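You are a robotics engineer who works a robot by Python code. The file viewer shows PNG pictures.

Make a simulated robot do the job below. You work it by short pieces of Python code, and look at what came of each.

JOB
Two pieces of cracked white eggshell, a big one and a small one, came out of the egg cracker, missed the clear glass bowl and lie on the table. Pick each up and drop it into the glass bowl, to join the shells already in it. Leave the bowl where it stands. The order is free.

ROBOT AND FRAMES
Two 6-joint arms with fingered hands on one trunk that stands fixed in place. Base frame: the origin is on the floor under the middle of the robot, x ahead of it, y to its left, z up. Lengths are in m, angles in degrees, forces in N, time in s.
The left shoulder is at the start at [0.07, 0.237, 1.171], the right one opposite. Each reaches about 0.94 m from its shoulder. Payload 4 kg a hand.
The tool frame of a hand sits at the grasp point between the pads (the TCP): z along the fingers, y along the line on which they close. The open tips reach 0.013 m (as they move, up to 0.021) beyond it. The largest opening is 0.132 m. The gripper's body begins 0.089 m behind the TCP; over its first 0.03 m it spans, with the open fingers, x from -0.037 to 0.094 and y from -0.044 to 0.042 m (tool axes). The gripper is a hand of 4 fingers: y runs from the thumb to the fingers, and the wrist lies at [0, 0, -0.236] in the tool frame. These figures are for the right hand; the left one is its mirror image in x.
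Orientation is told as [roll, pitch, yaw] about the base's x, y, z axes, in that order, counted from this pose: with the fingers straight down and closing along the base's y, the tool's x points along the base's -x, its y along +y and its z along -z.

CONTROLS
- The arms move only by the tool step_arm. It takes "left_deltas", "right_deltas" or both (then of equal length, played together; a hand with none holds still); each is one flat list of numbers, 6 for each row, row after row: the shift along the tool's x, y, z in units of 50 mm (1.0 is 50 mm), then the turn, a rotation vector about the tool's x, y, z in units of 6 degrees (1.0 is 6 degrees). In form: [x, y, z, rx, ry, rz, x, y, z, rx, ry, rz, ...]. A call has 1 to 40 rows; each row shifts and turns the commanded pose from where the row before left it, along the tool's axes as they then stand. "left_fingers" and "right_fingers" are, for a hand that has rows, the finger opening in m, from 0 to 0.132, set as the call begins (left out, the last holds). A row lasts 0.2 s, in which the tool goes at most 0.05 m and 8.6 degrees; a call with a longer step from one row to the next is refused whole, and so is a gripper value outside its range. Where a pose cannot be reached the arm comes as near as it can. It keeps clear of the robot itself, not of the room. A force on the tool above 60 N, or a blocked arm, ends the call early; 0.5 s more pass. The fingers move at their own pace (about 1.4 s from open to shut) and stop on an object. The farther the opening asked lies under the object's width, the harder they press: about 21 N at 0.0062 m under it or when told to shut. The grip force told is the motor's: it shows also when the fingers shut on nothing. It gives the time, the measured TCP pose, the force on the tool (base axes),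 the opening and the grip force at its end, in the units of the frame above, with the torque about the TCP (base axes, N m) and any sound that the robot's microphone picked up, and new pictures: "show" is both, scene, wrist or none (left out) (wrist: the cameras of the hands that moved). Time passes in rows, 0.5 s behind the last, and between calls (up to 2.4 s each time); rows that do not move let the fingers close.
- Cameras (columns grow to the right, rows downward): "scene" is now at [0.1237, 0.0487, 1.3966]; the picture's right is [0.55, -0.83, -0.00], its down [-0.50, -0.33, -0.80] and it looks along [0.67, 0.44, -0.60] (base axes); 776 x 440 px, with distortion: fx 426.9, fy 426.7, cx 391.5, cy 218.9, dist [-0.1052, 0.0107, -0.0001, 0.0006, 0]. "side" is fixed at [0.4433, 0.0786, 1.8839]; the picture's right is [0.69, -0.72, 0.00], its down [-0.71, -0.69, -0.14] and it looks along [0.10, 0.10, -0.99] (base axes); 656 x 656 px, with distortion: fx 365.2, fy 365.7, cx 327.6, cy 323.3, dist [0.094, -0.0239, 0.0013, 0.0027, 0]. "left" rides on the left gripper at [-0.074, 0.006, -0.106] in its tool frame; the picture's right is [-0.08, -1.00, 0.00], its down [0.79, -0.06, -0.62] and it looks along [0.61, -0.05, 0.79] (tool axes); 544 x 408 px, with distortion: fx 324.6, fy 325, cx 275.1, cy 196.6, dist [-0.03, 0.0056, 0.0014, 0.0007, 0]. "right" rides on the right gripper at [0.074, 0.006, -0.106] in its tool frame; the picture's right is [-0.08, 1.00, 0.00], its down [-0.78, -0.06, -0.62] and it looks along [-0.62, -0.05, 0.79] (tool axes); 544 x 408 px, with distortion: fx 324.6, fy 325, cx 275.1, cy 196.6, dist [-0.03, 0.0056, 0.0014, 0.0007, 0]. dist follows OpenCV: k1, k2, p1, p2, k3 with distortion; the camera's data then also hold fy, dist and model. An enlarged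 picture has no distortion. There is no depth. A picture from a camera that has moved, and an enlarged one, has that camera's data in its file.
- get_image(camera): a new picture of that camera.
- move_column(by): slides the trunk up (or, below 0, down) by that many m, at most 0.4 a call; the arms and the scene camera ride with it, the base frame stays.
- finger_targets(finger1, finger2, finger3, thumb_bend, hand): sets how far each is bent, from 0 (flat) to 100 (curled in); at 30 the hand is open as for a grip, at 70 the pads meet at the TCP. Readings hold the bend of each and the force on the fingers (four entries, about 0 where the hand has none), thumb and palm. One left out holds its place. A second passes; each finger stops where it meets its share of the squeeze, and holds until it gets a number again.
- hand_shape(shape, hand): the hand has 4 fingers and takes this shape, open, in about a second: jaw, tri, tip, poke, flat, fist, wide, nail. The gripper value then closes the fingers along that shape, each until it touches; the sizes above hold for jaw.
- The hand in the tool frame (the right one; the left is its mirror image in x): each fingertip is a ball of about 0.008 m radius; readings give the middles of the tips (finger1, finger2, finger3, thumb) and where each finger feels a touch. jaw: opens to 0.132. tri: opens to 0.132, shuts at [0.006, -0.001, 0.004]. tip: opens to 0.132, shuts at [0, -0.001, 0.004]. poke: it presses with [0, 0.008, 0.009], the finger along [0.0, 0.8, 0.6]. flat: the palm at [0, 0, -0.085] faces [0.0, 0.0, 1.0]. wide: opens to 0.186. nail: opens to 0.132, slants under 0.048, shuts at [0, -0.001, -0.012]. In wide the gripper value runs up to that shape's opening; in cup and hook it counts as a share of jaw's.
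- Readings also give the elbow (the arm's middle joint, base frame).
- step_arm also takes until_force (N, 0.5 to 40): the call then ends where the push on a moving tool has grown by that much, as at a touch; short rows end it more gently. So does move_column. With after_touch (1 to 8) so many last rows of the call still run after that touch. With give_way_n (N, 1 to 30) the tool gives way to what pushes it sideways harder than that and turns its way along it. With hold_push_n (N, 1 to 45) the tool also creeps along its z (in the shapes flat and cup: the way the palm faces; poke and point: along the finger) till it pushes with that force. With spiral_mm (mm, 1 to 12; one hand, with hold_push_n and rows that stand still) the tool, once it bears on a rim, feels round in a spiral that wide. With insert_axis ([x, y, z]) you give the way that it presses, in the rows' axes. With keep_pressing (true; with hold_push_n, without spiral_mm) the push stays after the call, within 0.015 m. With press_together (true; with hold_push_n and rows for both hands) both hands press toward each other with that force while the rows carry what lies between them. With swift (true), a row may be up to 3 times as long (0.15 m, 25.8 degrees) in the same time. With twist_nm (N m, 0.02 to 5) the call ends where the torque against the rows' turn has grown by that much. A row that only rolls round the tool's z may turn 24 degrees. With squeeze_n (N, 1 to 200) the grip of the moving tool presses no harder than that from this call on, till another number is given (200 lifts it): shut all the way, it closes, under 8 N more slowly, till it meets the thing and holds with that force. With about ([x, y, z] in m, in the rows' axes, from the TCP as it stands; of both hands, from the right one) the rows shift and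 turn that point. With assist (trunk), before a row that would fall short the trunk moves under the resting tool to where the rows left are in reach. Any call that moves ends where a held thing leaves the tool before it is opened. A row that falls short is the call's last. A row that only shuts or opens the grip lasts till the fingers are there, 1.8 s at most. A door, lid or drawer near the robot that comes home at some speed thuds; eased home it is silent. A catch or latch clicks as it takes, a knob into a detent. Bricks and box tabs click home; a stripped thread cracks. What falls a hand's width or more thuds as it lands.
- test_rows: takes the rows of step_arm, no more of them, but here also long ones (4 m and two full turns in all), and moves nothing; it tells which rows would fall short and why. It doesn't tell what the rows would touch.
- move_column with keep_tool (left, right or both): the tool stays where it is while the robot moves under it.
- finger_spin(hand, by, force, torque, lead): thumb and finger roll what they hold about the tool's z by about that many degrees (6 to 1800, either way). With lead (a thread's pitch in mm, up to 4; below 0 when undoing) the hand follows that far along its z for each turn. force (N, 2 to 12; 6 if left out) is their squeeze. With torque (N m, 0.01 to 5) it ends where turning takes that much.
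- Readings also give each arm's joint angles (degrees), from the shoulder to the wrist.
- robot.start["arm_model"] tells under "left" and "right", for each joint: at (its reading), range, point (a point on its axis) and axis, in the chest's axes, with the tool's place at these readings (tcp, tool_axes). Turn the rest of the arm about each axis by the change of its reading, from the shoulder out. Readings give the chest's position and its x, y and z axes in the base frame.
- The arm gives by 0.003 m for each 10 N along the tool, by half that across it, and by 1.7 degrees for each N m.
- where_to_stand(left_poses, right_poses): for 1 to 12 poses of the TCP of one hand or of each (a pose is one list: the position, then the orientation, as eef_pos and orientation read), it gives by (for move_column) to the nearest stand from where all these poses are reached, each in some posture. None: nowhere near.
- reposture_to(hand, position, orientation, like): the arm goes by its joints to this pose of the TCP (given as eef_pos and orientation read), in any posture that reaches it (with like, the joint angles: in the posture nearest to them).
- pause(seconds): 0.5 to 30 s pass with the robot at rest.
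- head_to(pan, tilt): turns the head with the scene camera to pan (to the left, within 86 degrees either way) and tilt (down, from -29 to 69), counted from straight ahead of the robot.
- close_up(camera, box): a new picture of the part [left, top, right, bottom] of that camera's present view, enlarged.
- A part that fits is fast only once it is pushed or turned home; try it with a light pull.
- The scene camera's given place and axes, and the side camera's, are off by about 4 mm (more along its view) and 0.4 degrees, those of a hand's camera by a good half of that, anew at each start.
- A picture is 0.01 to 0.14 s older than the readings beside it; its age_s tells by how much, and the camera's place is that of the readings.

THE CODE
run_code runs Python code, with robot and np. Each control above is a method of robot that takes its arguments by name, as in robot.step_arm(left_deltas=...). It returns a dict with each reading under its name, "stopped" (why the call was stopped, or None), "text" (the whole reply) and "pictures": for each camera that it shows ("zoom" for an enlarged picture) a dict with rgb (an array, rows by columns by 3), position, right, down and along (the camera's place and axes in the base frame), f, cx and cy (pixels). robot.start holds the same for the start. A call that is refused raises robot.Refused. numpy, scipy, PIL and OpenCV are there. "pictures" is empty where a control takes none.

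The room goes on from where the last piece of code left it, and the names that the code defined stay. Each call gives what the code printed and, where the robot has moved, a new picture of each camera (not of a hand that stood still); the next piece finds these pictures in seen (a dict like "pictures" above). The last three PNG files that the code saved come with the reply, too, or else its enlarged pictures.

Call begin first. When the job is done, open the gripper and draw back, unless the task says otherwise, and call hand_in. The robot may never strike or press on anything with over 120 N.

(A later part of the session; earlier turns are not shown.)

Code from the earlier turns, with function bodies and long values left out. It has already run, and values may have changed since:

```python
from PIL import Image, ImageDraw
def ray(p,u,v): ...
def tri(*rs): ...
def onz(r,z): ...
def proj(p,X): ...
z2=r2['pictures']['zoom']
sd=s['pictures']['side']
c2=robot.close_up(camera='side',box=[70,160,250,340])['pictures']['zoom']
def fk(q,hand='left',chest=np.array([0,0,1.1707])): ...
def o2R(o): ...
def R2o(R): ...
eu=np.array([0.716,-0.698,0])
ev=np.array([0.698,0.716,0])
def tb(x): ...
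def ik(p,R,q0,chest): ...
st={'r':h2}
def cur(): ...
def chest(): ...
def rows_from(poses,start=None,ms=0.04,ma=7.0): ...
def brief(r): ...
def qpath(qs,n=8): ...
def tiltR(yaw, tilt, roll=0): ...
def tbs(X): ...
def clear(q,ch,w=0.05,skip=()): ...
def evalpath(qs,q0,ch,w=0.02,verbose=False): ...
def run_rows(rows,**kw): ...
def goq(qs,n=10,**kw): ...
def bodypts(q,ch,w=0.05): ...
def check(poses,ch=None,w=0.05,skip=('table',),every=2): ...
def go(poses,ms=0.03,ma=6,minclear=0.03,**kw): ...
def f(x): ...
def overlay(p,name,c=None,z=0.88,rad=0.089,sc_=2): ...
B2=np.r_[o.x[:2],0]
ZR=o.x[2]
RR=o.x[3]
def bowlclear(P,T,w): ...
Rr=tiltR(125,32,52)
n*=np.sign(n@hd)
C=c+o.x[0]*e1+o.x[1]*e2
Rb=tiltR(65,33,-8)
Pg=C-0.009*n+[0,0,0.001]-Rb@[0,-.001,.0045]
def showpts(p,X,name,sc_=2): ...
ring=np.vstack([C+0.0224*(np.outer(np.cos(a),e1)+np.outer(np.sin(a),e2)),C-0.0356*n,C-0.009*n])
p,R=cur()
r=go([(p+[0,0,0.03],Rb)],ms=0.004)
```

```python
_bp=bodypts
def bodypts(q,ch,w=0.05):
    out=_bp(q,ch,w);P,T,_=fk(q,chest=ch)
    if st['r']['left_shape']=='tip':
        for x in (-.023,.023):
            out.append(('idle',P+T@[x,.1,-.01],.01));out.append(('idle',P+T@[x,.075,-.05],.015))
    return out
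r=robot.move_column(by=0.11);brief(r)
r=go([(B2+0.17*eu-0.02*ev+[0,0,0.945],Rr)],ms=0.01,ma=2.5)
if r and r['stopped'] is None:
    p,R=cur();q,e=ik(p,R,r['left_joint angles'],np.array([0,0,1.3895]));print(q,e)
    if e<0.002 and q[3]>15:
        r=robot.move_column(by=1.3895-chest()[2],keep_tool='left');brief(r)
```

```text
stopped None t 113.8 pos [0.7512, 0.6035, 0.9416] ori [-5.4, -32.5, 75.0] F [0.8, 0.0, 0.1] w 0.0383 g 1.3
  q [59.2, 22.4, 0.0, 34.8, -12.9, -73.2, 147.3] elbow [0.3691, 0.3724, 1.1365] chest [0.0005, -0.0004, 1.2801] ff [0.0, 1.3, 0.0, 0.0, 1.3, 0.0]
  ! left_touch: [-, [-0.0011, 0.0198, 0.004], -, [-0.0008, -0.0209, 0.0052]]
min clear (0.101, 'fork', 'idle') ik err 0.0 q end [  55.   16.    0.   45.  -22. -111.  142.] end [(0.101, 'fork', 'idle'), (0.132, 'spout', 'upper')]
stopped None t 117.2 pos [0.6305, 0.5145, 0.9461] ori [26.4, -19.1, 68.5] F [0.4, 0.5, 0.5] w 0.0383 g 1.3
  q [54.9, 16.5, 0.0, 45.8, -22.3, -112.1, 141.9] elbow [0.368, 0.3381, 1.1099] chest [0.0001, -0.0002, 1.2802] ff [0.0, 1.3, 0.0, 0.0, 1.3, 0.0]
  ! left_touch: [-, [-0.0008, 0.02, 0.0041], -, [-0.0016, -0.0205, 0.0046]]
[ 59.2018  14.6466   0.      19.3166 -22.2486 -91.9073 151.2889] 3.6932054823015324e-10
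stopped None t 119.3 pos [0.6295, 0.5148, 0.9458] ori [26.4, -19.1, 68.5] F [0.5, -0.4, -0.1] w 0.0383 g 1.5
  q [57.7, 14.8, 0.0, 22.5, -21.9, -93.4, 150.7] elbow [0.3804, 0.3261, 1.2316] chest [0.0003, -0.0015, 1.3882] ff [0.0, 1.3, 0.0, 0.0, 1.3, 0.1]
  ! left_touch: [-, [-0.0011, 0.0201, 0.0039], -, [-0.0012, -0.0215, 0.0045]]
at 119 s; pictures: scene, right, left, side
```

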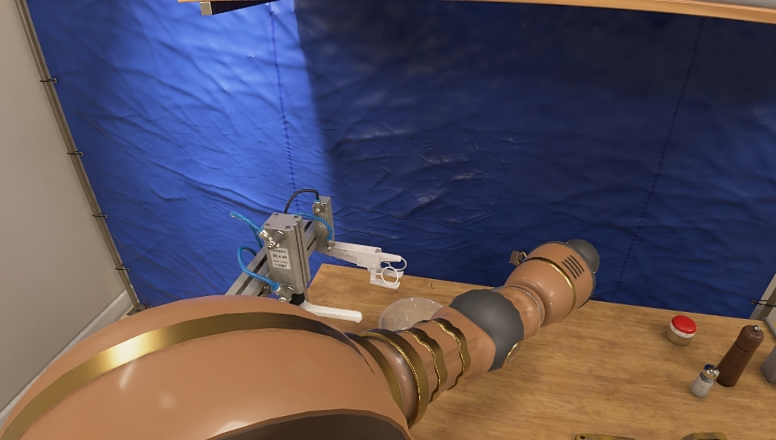

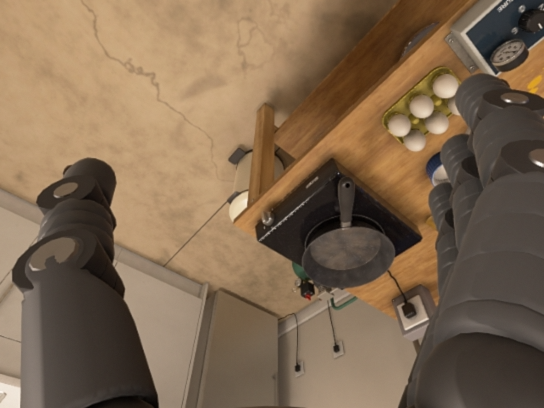

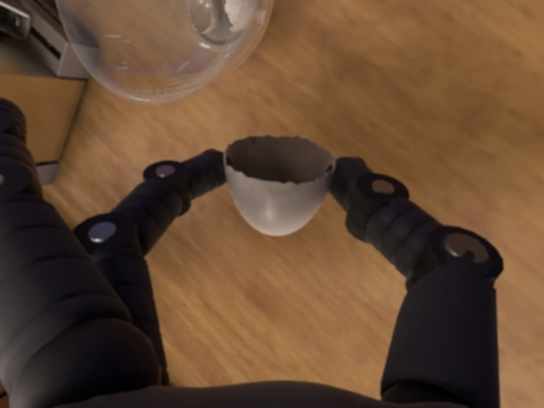

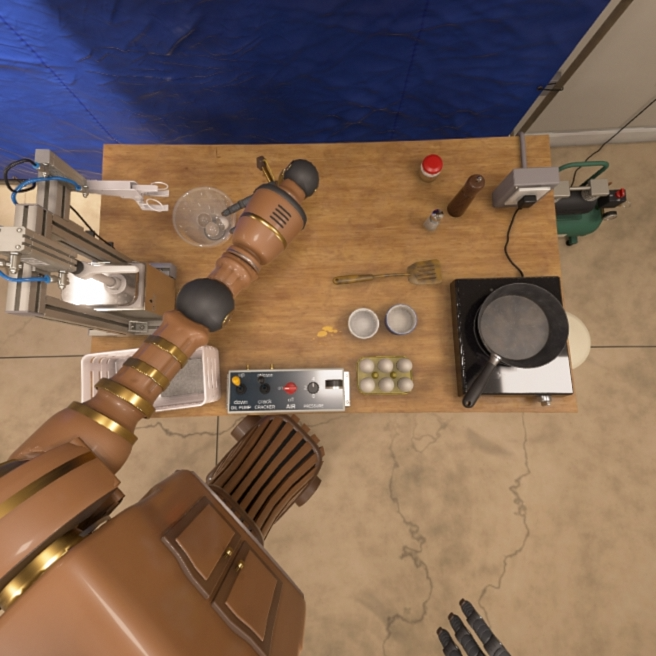

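```python
way=[(.10,.926),(.06,.922),(.03,.912),(.012,.902),(0.002,.895)]
for a_,z in way:
    P_=B2+a_*eu+[0,0,z];q,e=ik(P_,Rr,st['r']['left_joint angles'],chest())
    sc_=P_+Rr@[0.006,0,0.004];rr=np.hypot(*(sc_[:2]-B2[:2]))
    print(a_,z,'bowl',bowlclear(P_,Rr,0.04),'shell-rim',round(np.hypot(rr-RR+.004,sc_[2]-ZR)-.026-.004,3),clear(q,chest(),0.04,('table',)),'idle tip z',(P_+Rr@[.023,.1,-.01])[2].round(3))
r=go([(B2+a_*eu+[0,0,z],Rr) for a_,z in way[:2]],ms=0.008,ma=2,minclear=0.02)
```

```text
0.1 0.926 bowl 0.034 shell-rim 0.014 [(0.046, 'fork', 'idle'), (0.122, 'spout', 'fore')] idle tip z 0.969
0.06 0.922 bowl 0.013 shell-rim 0.013 [(0.029, 'fork', 'idle'), (0.082, 'spout', 'fore')] idle tip z 0.965
0.03 0.912 bowl 0.015 shell-rim 0.028 [(0.018, 'fork', 'idle'), (0.058, 'spout', 'fore')] idle tip z 0.955
0.012 0.902 bowl 0.015 shell-rim 0.041 [(0.027, 'fork', 'idle'), (0.045, 'spout', 'fore')] idle tip z 0.945
0.002 0.895 bowl 0.015 shell-rim 0.048 [(0.034, 'fork', 'idle'), (0.038, 'spout', 'fore')] idle tip z 0.938
min clear (0.029, 'fork', 'idle') ik err 0.0 q end [ 45.  25.   0.  37. -14. -94. 144.] end [(0.029, 'fork', 'idle'), (0.082, 'spout', 'fore')]
stopped None t 122.8 pos [0.5685, 0.6067, 0.9242] ori [25.7, -19.1, 68.3] F [0.9, 0.5, 0.3] w 0.0383 g 1.5
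  q [44.5, 24.6, 0.0, 38.8, -13.4, -94.7, 143.5] elbow [0.3215, 0.3851, 1.1772] chest [0.0007, 0.0005, 1.3881] ff [0.1, 1.3, 0.0, 0.0, 1.3, 0.1]
  ! left_touch: [-, [-0.001, 0.0191, 0.0039], -, [-0.0016, -0.021, 0.0048]]
at 123 s; pictures: scene, left, side
```

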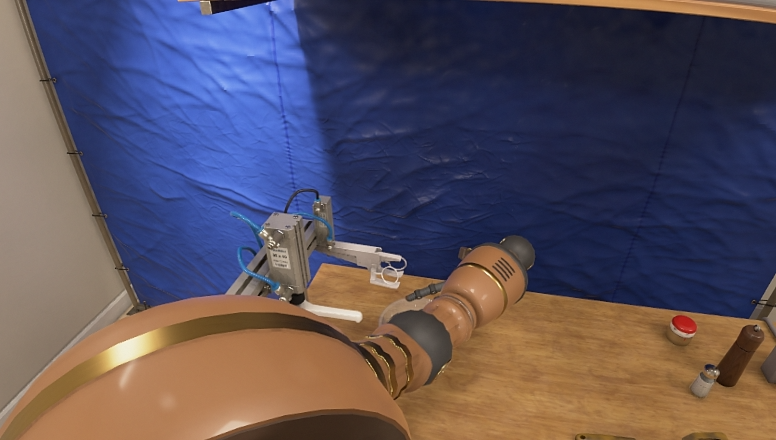

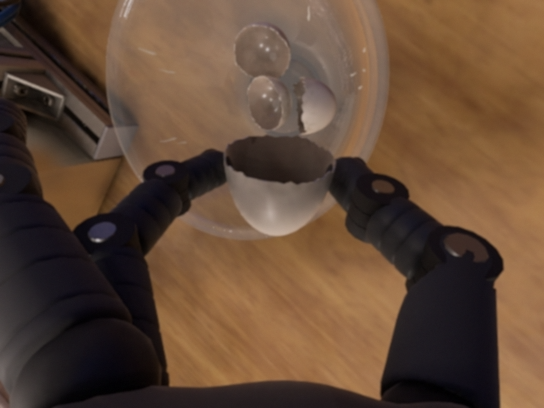

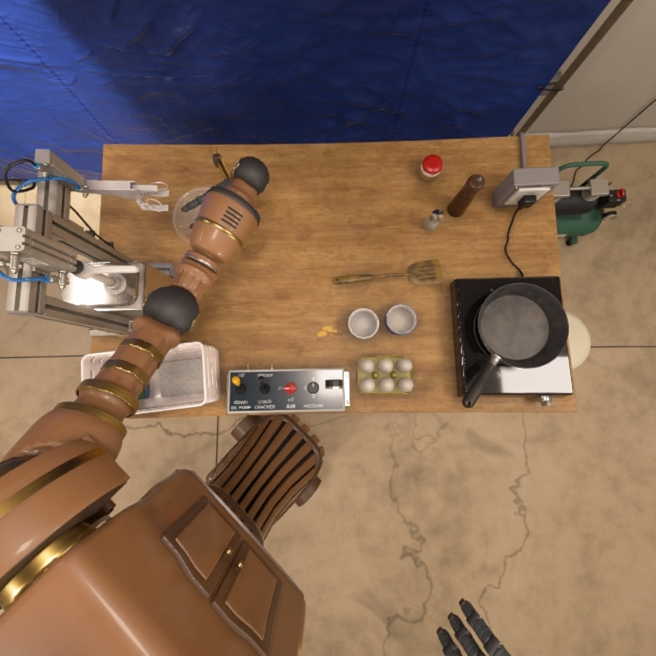

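```python
r=go([(B2+a_*eu+[0,0,z],Rr) for a_,z in way[2:]],ms=0.005,ma=2,minclear=0.012,until_force=3)
```

```text
min clear (0.018, 'fork', 'idle') ik err 0.0 q end [ 38.  29.   0.  42.  -8. -92. 143.] end [(0.034, 'fork', 'idle'), (0.036, 'spout', 'fore')]
stopped None t 126.2 pos [0.525, 0.6494, 0.8928] ori [26.5, -19.4, 68.7] F [1.2, -0.8, 0.2] w 0.0383 g 1.6
  q [38.4, 28.9, 0.0, 40.6, -8.9, -91.5, 142.9] elbow [0.29, 0.4083, 1.1608] chest [0.0007, 0.0005, 1.3881] ff [0.0, 1.3, 0.0, 0.0, 1.4, 0.0]
  ! left_touch: [-, [-0.0005, 0.0202, 0.0041], -, [-0.0014, -0.0213, 0.0049]]
at 126 s; pictures: scene, left, side
```

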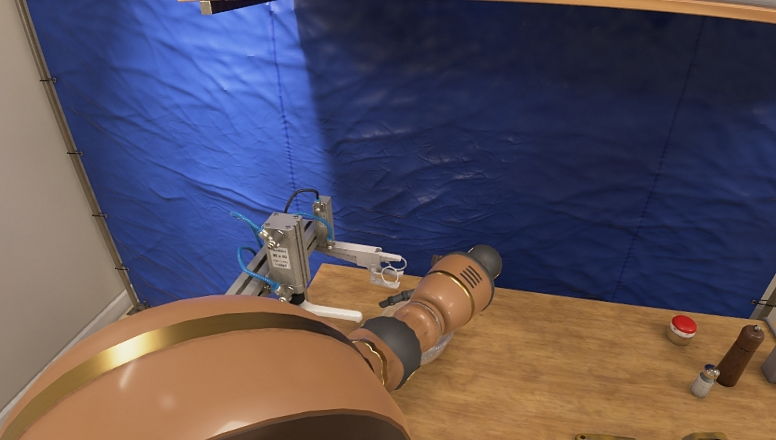

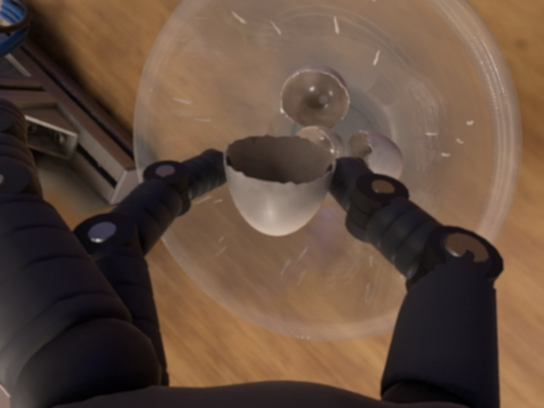

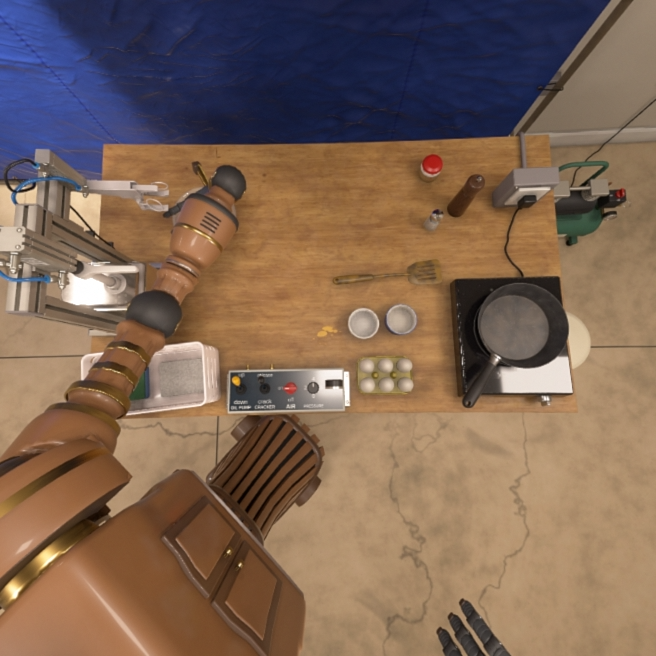

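```python
r=robot.step_arm(left_deltas=[0]*6*6,left_fingers=0.058);brief(r)
```

```text
stopped None t 128.4 pos [0.5253, 0.6494, 0.8925] ori [26.5, -19.4, 68.7] F [-0.7, -0.6, -0.5] w 0.0572 g 0.0
  q [38.6, 28.9, 0.0, 40.4, -9.0, -91.3, 142.9] elbow [0.2894, 0.4099, 1.1626] chest [0.0007, 0.0004, 1.3881] ff [0.0, 0.0, 0.0, 0.0, 0.1, 0.0]
at 128 s; pictures: scene, left, side
```

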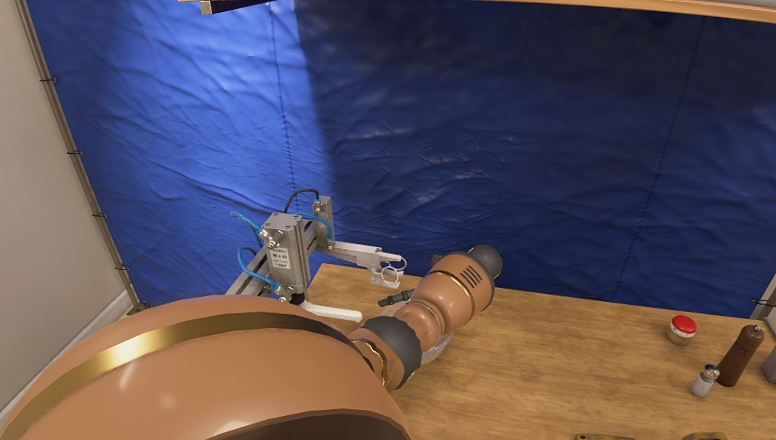

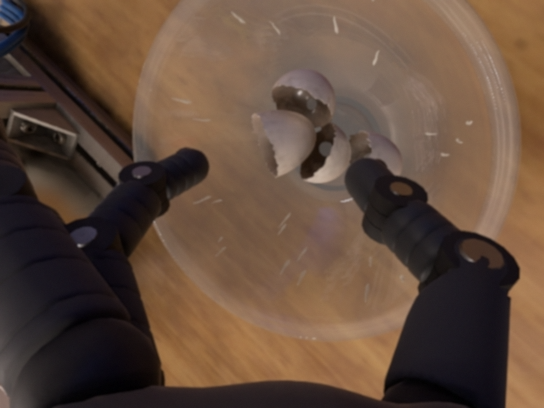

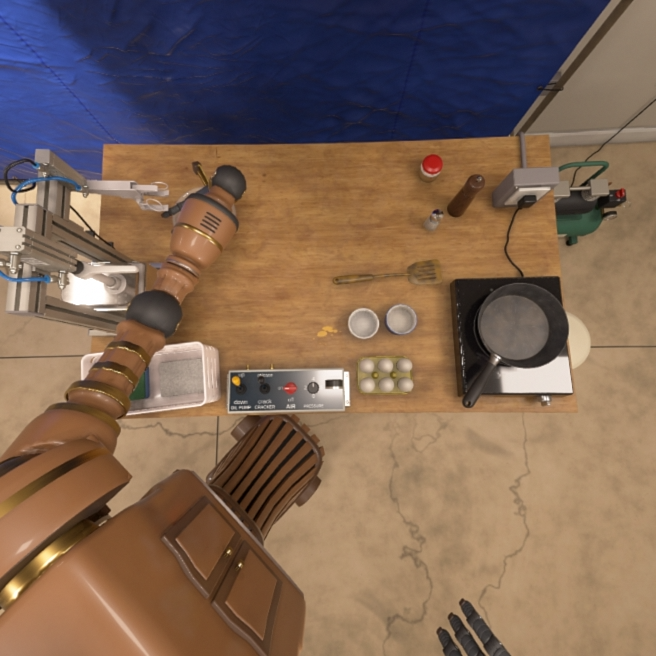

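```python
print([float(bowlclear(B2+a_*eu+[0,0,z],Rr,0.058)) for a_,z in ((.012,.903),(.03,.914),(.06,.926),(.1,.932))])
r=go([(B2+a_*eu+[0,0,z],Rr) for a_,z in ((.012,.903),(.03,.914),(.06,.926),(.1,.932))],ms=0.008,ma=2,minclear=0.012)
if r and r['stopped'] is None:
    r=go([(B2+0.17*eu-0.05*ev+[0,0,0.96],Rr),((0.64,0.30,1.06),tiltR(20,15))],ms=0.025,ma=5)
if r and r['stopped'] is None:
    r=robot.hand_shape(shape='jaw',hand='left');brief(r)
    r=robot.pause(seconds=2)
e1_=robot.close_up(camera='side',box=[160,150,320,280])['pictures']['zoom']
Image.fromarray(np.hstack([z2['rgb'],e1_['rgb']])).save('cmp.png')
e2_=robot.close_up(camera='scene',box=[350,270,490,380])['pictures']['zoom'];Image.fromarray(e2_['rgb']).save('bowl.png')
now=robot.get_image(camera='side')['pictures']['side']['rgb']
d=np.abs(now.astype(int)-sd['rgb'].astype(int)).sum(2)
Image.fromarray(np.clip(d*2,0,255).astype(np.uint8)).save('diff.png')
```

```text
[0.01, 0.01, 0.015, 0.043]
min clear (0.026, 'fork', 'idle') ik err 0.0 q end [ 51.  21.   0.  30. -17. -93. 146.] end [(0.042, 'fork', 'idle'), (0.117, 'spout', 'fore')]
stopped None t 132.2 pos [0.5959, 0.5775, 0.9331] ori [26.2, -18.8, 68.3] F [0.8, 0.5, -0.6] w 0.0573 g 0.1
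  q [50.8, 21.1, 0.0, 31.2, -17.2, -93.7, 145.3] elbow [0.3473, 0.3678, 1.2015] chest [0.0008, 0.0003, 1.3881] ff [0.1, 0.1, 0.1, 0.0, 0.0, 0.0]
min clear (0.077, 'fork', 'idle') ik err 0.0 q end [  33.    7.    0.   94.    1. -113.  108.] end [(0.123, 'panel', 'upper'), (0.126, 'basket', 'upper')]
stopped None t 136.1 pos [0.6387, 0.3, 1.0578] ori [-0.1, -15.0, 20.1] F [0.2, 0.0, 0.4] w 0.0573 g 0.0
  q [32.6, 6.8, 0.0, 94.6, 1.5, -112.8, 107.9] elbow [0.2882, 0.2781, 1.107] chest [0.0006, 0.0004, 1.3881] ff [0.0, 0.0, 0.1, 0.0, 0.0, 0.0]
stopped None t 137.0 pos [0.6389, 0.3002, 1.0577] ori [-0.1, -15.0, 20.2] F [-0.6, 0.1, 0.7] w 0.1305 g 0.0
  q [32.6, 6.8, 0.0, 94.5, 1.5, -112.8, 108.0] elbow [0.2882, 0.2781, 1.107] chest [0.0007, 0.0003, 1.3881] ff [0.0, 0.0, 0.0, 0.1, 0.0, 0.0]
at 139 s; pictures: scene, left, side, cmp.png, bowl.png, diff.png
```

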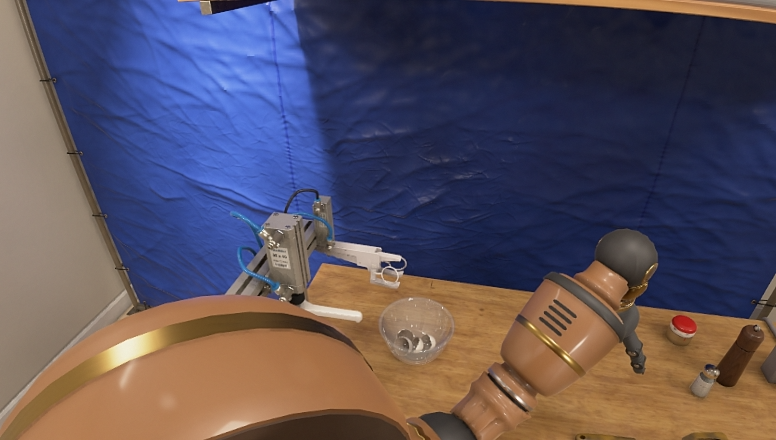

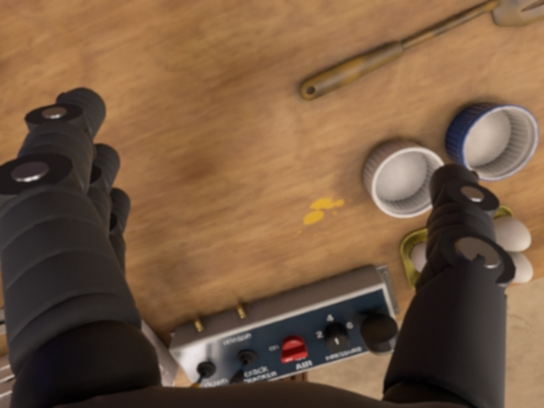

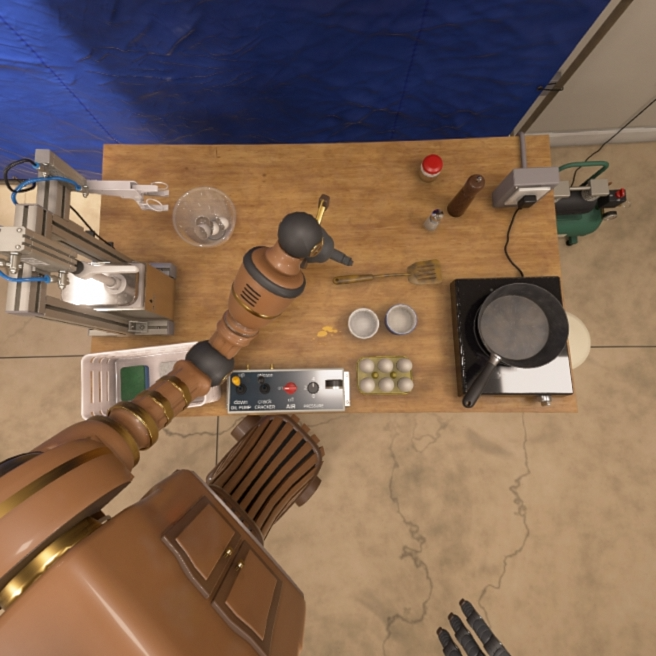

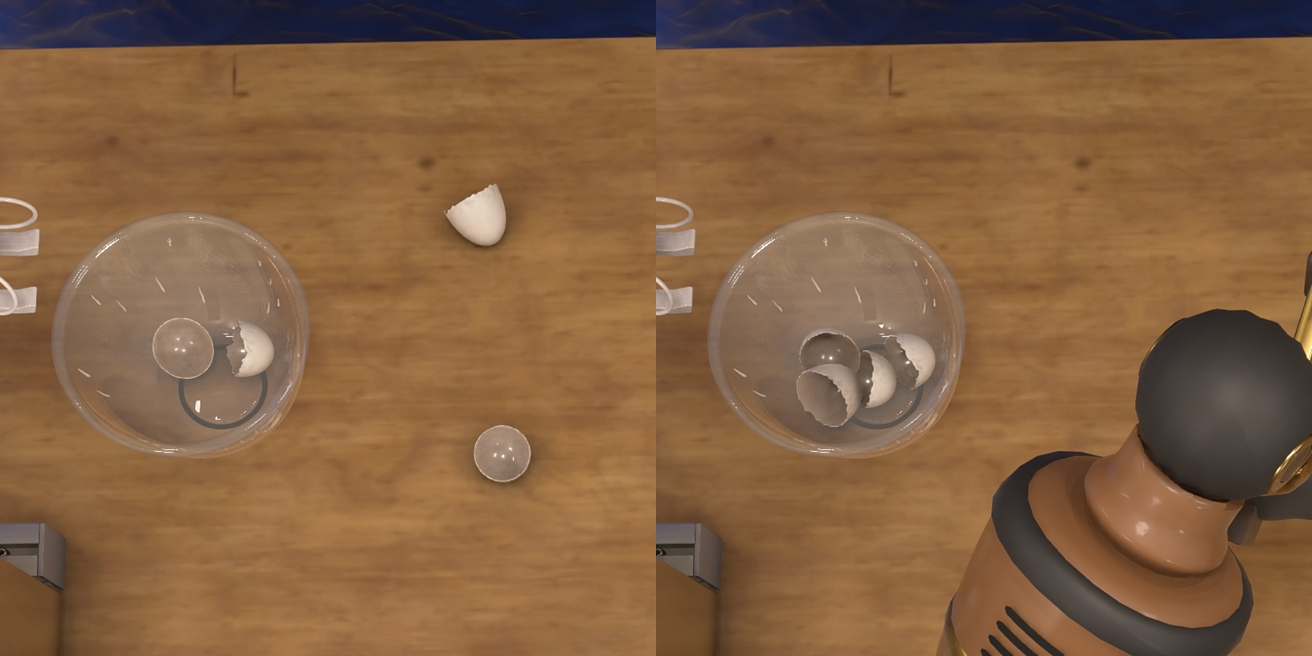

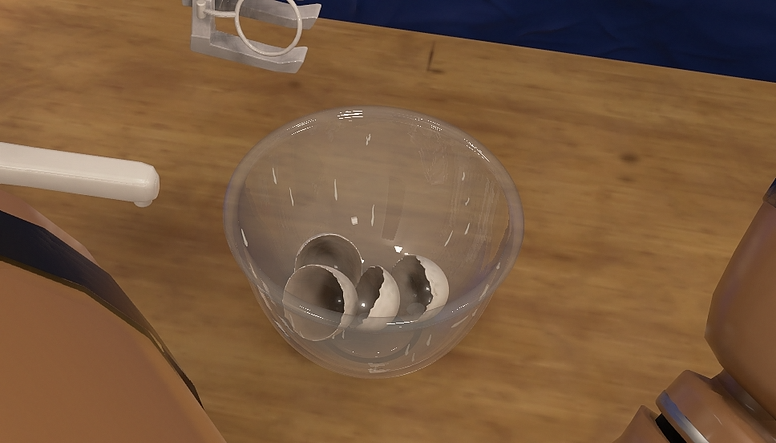

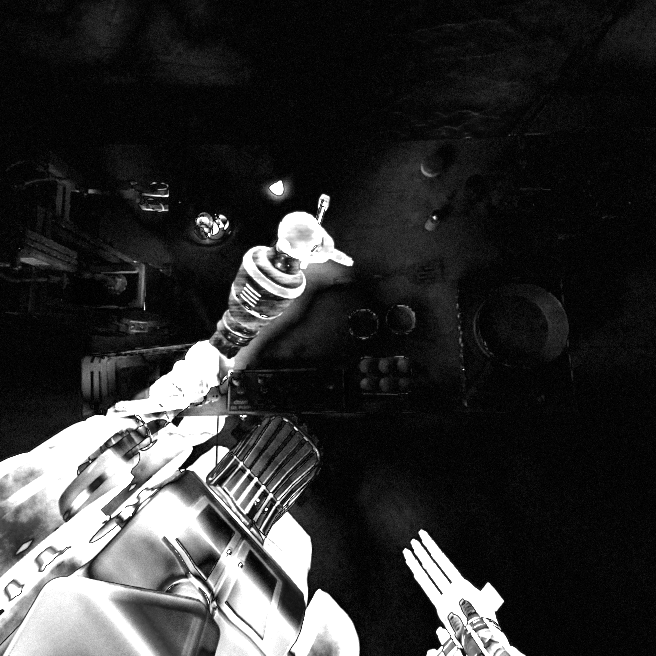

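```python
c2n=robot.close_up(camera='side',box=[70,160,250,340])['pictures']['zoom']
A=c2['rgb'][50:220,180:380];Bn=c2n['rgb'][50:220,180:380]
Image.fromarray(np.hstack([A,Bn])).resize((1200,510),Image.BICUBIC).save('fork.png')
print(robot.pause(seconds=0.5)['text'][:300])
```

```text
clock: 139.5
left_eef_pos: [0.6388, 0.3002, 1.0577]
left_orientation: [-0.1, -15.0, 20.2]
left_ft_force: [-0.4, -1.1, 0.0]
left_mean force: [-0.08, 0.17, -0.15]
left_wrist_torque: [0.04, 0.01, -0.03]
left_width: 0.1316
left_grasp_force: 0.0
left_shape: jaw
left_bend: [30.0, 30.0, 30.0, 28.0]
left_fi
at 139 s; pictures: scene, side, fork.png
```

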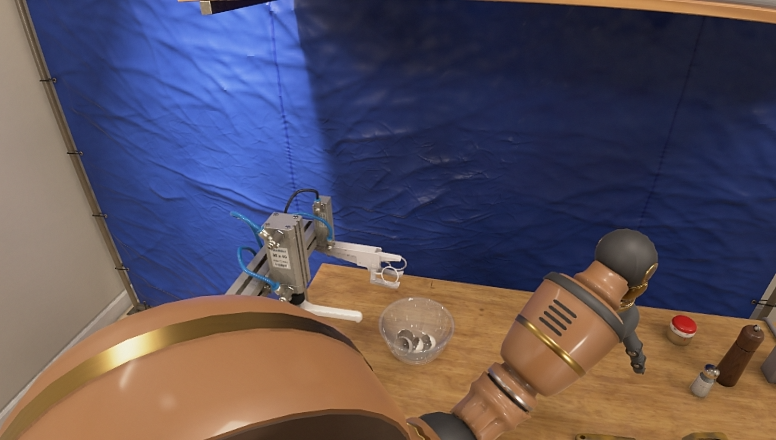

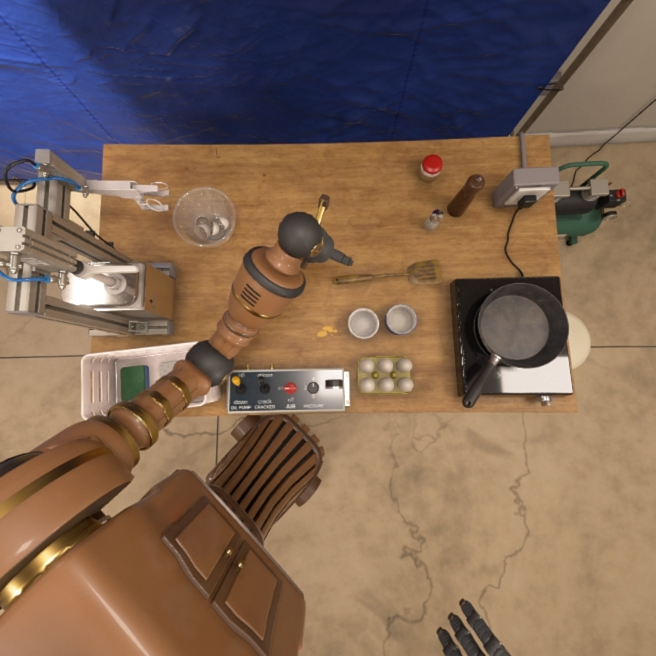

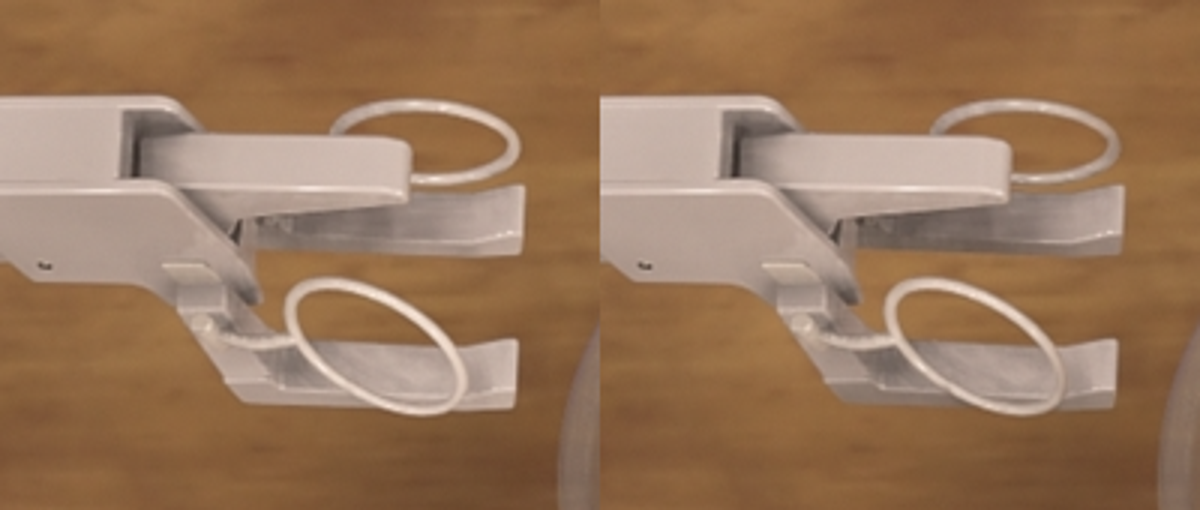

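Request:
hand_in()

```text
Handed in.
```

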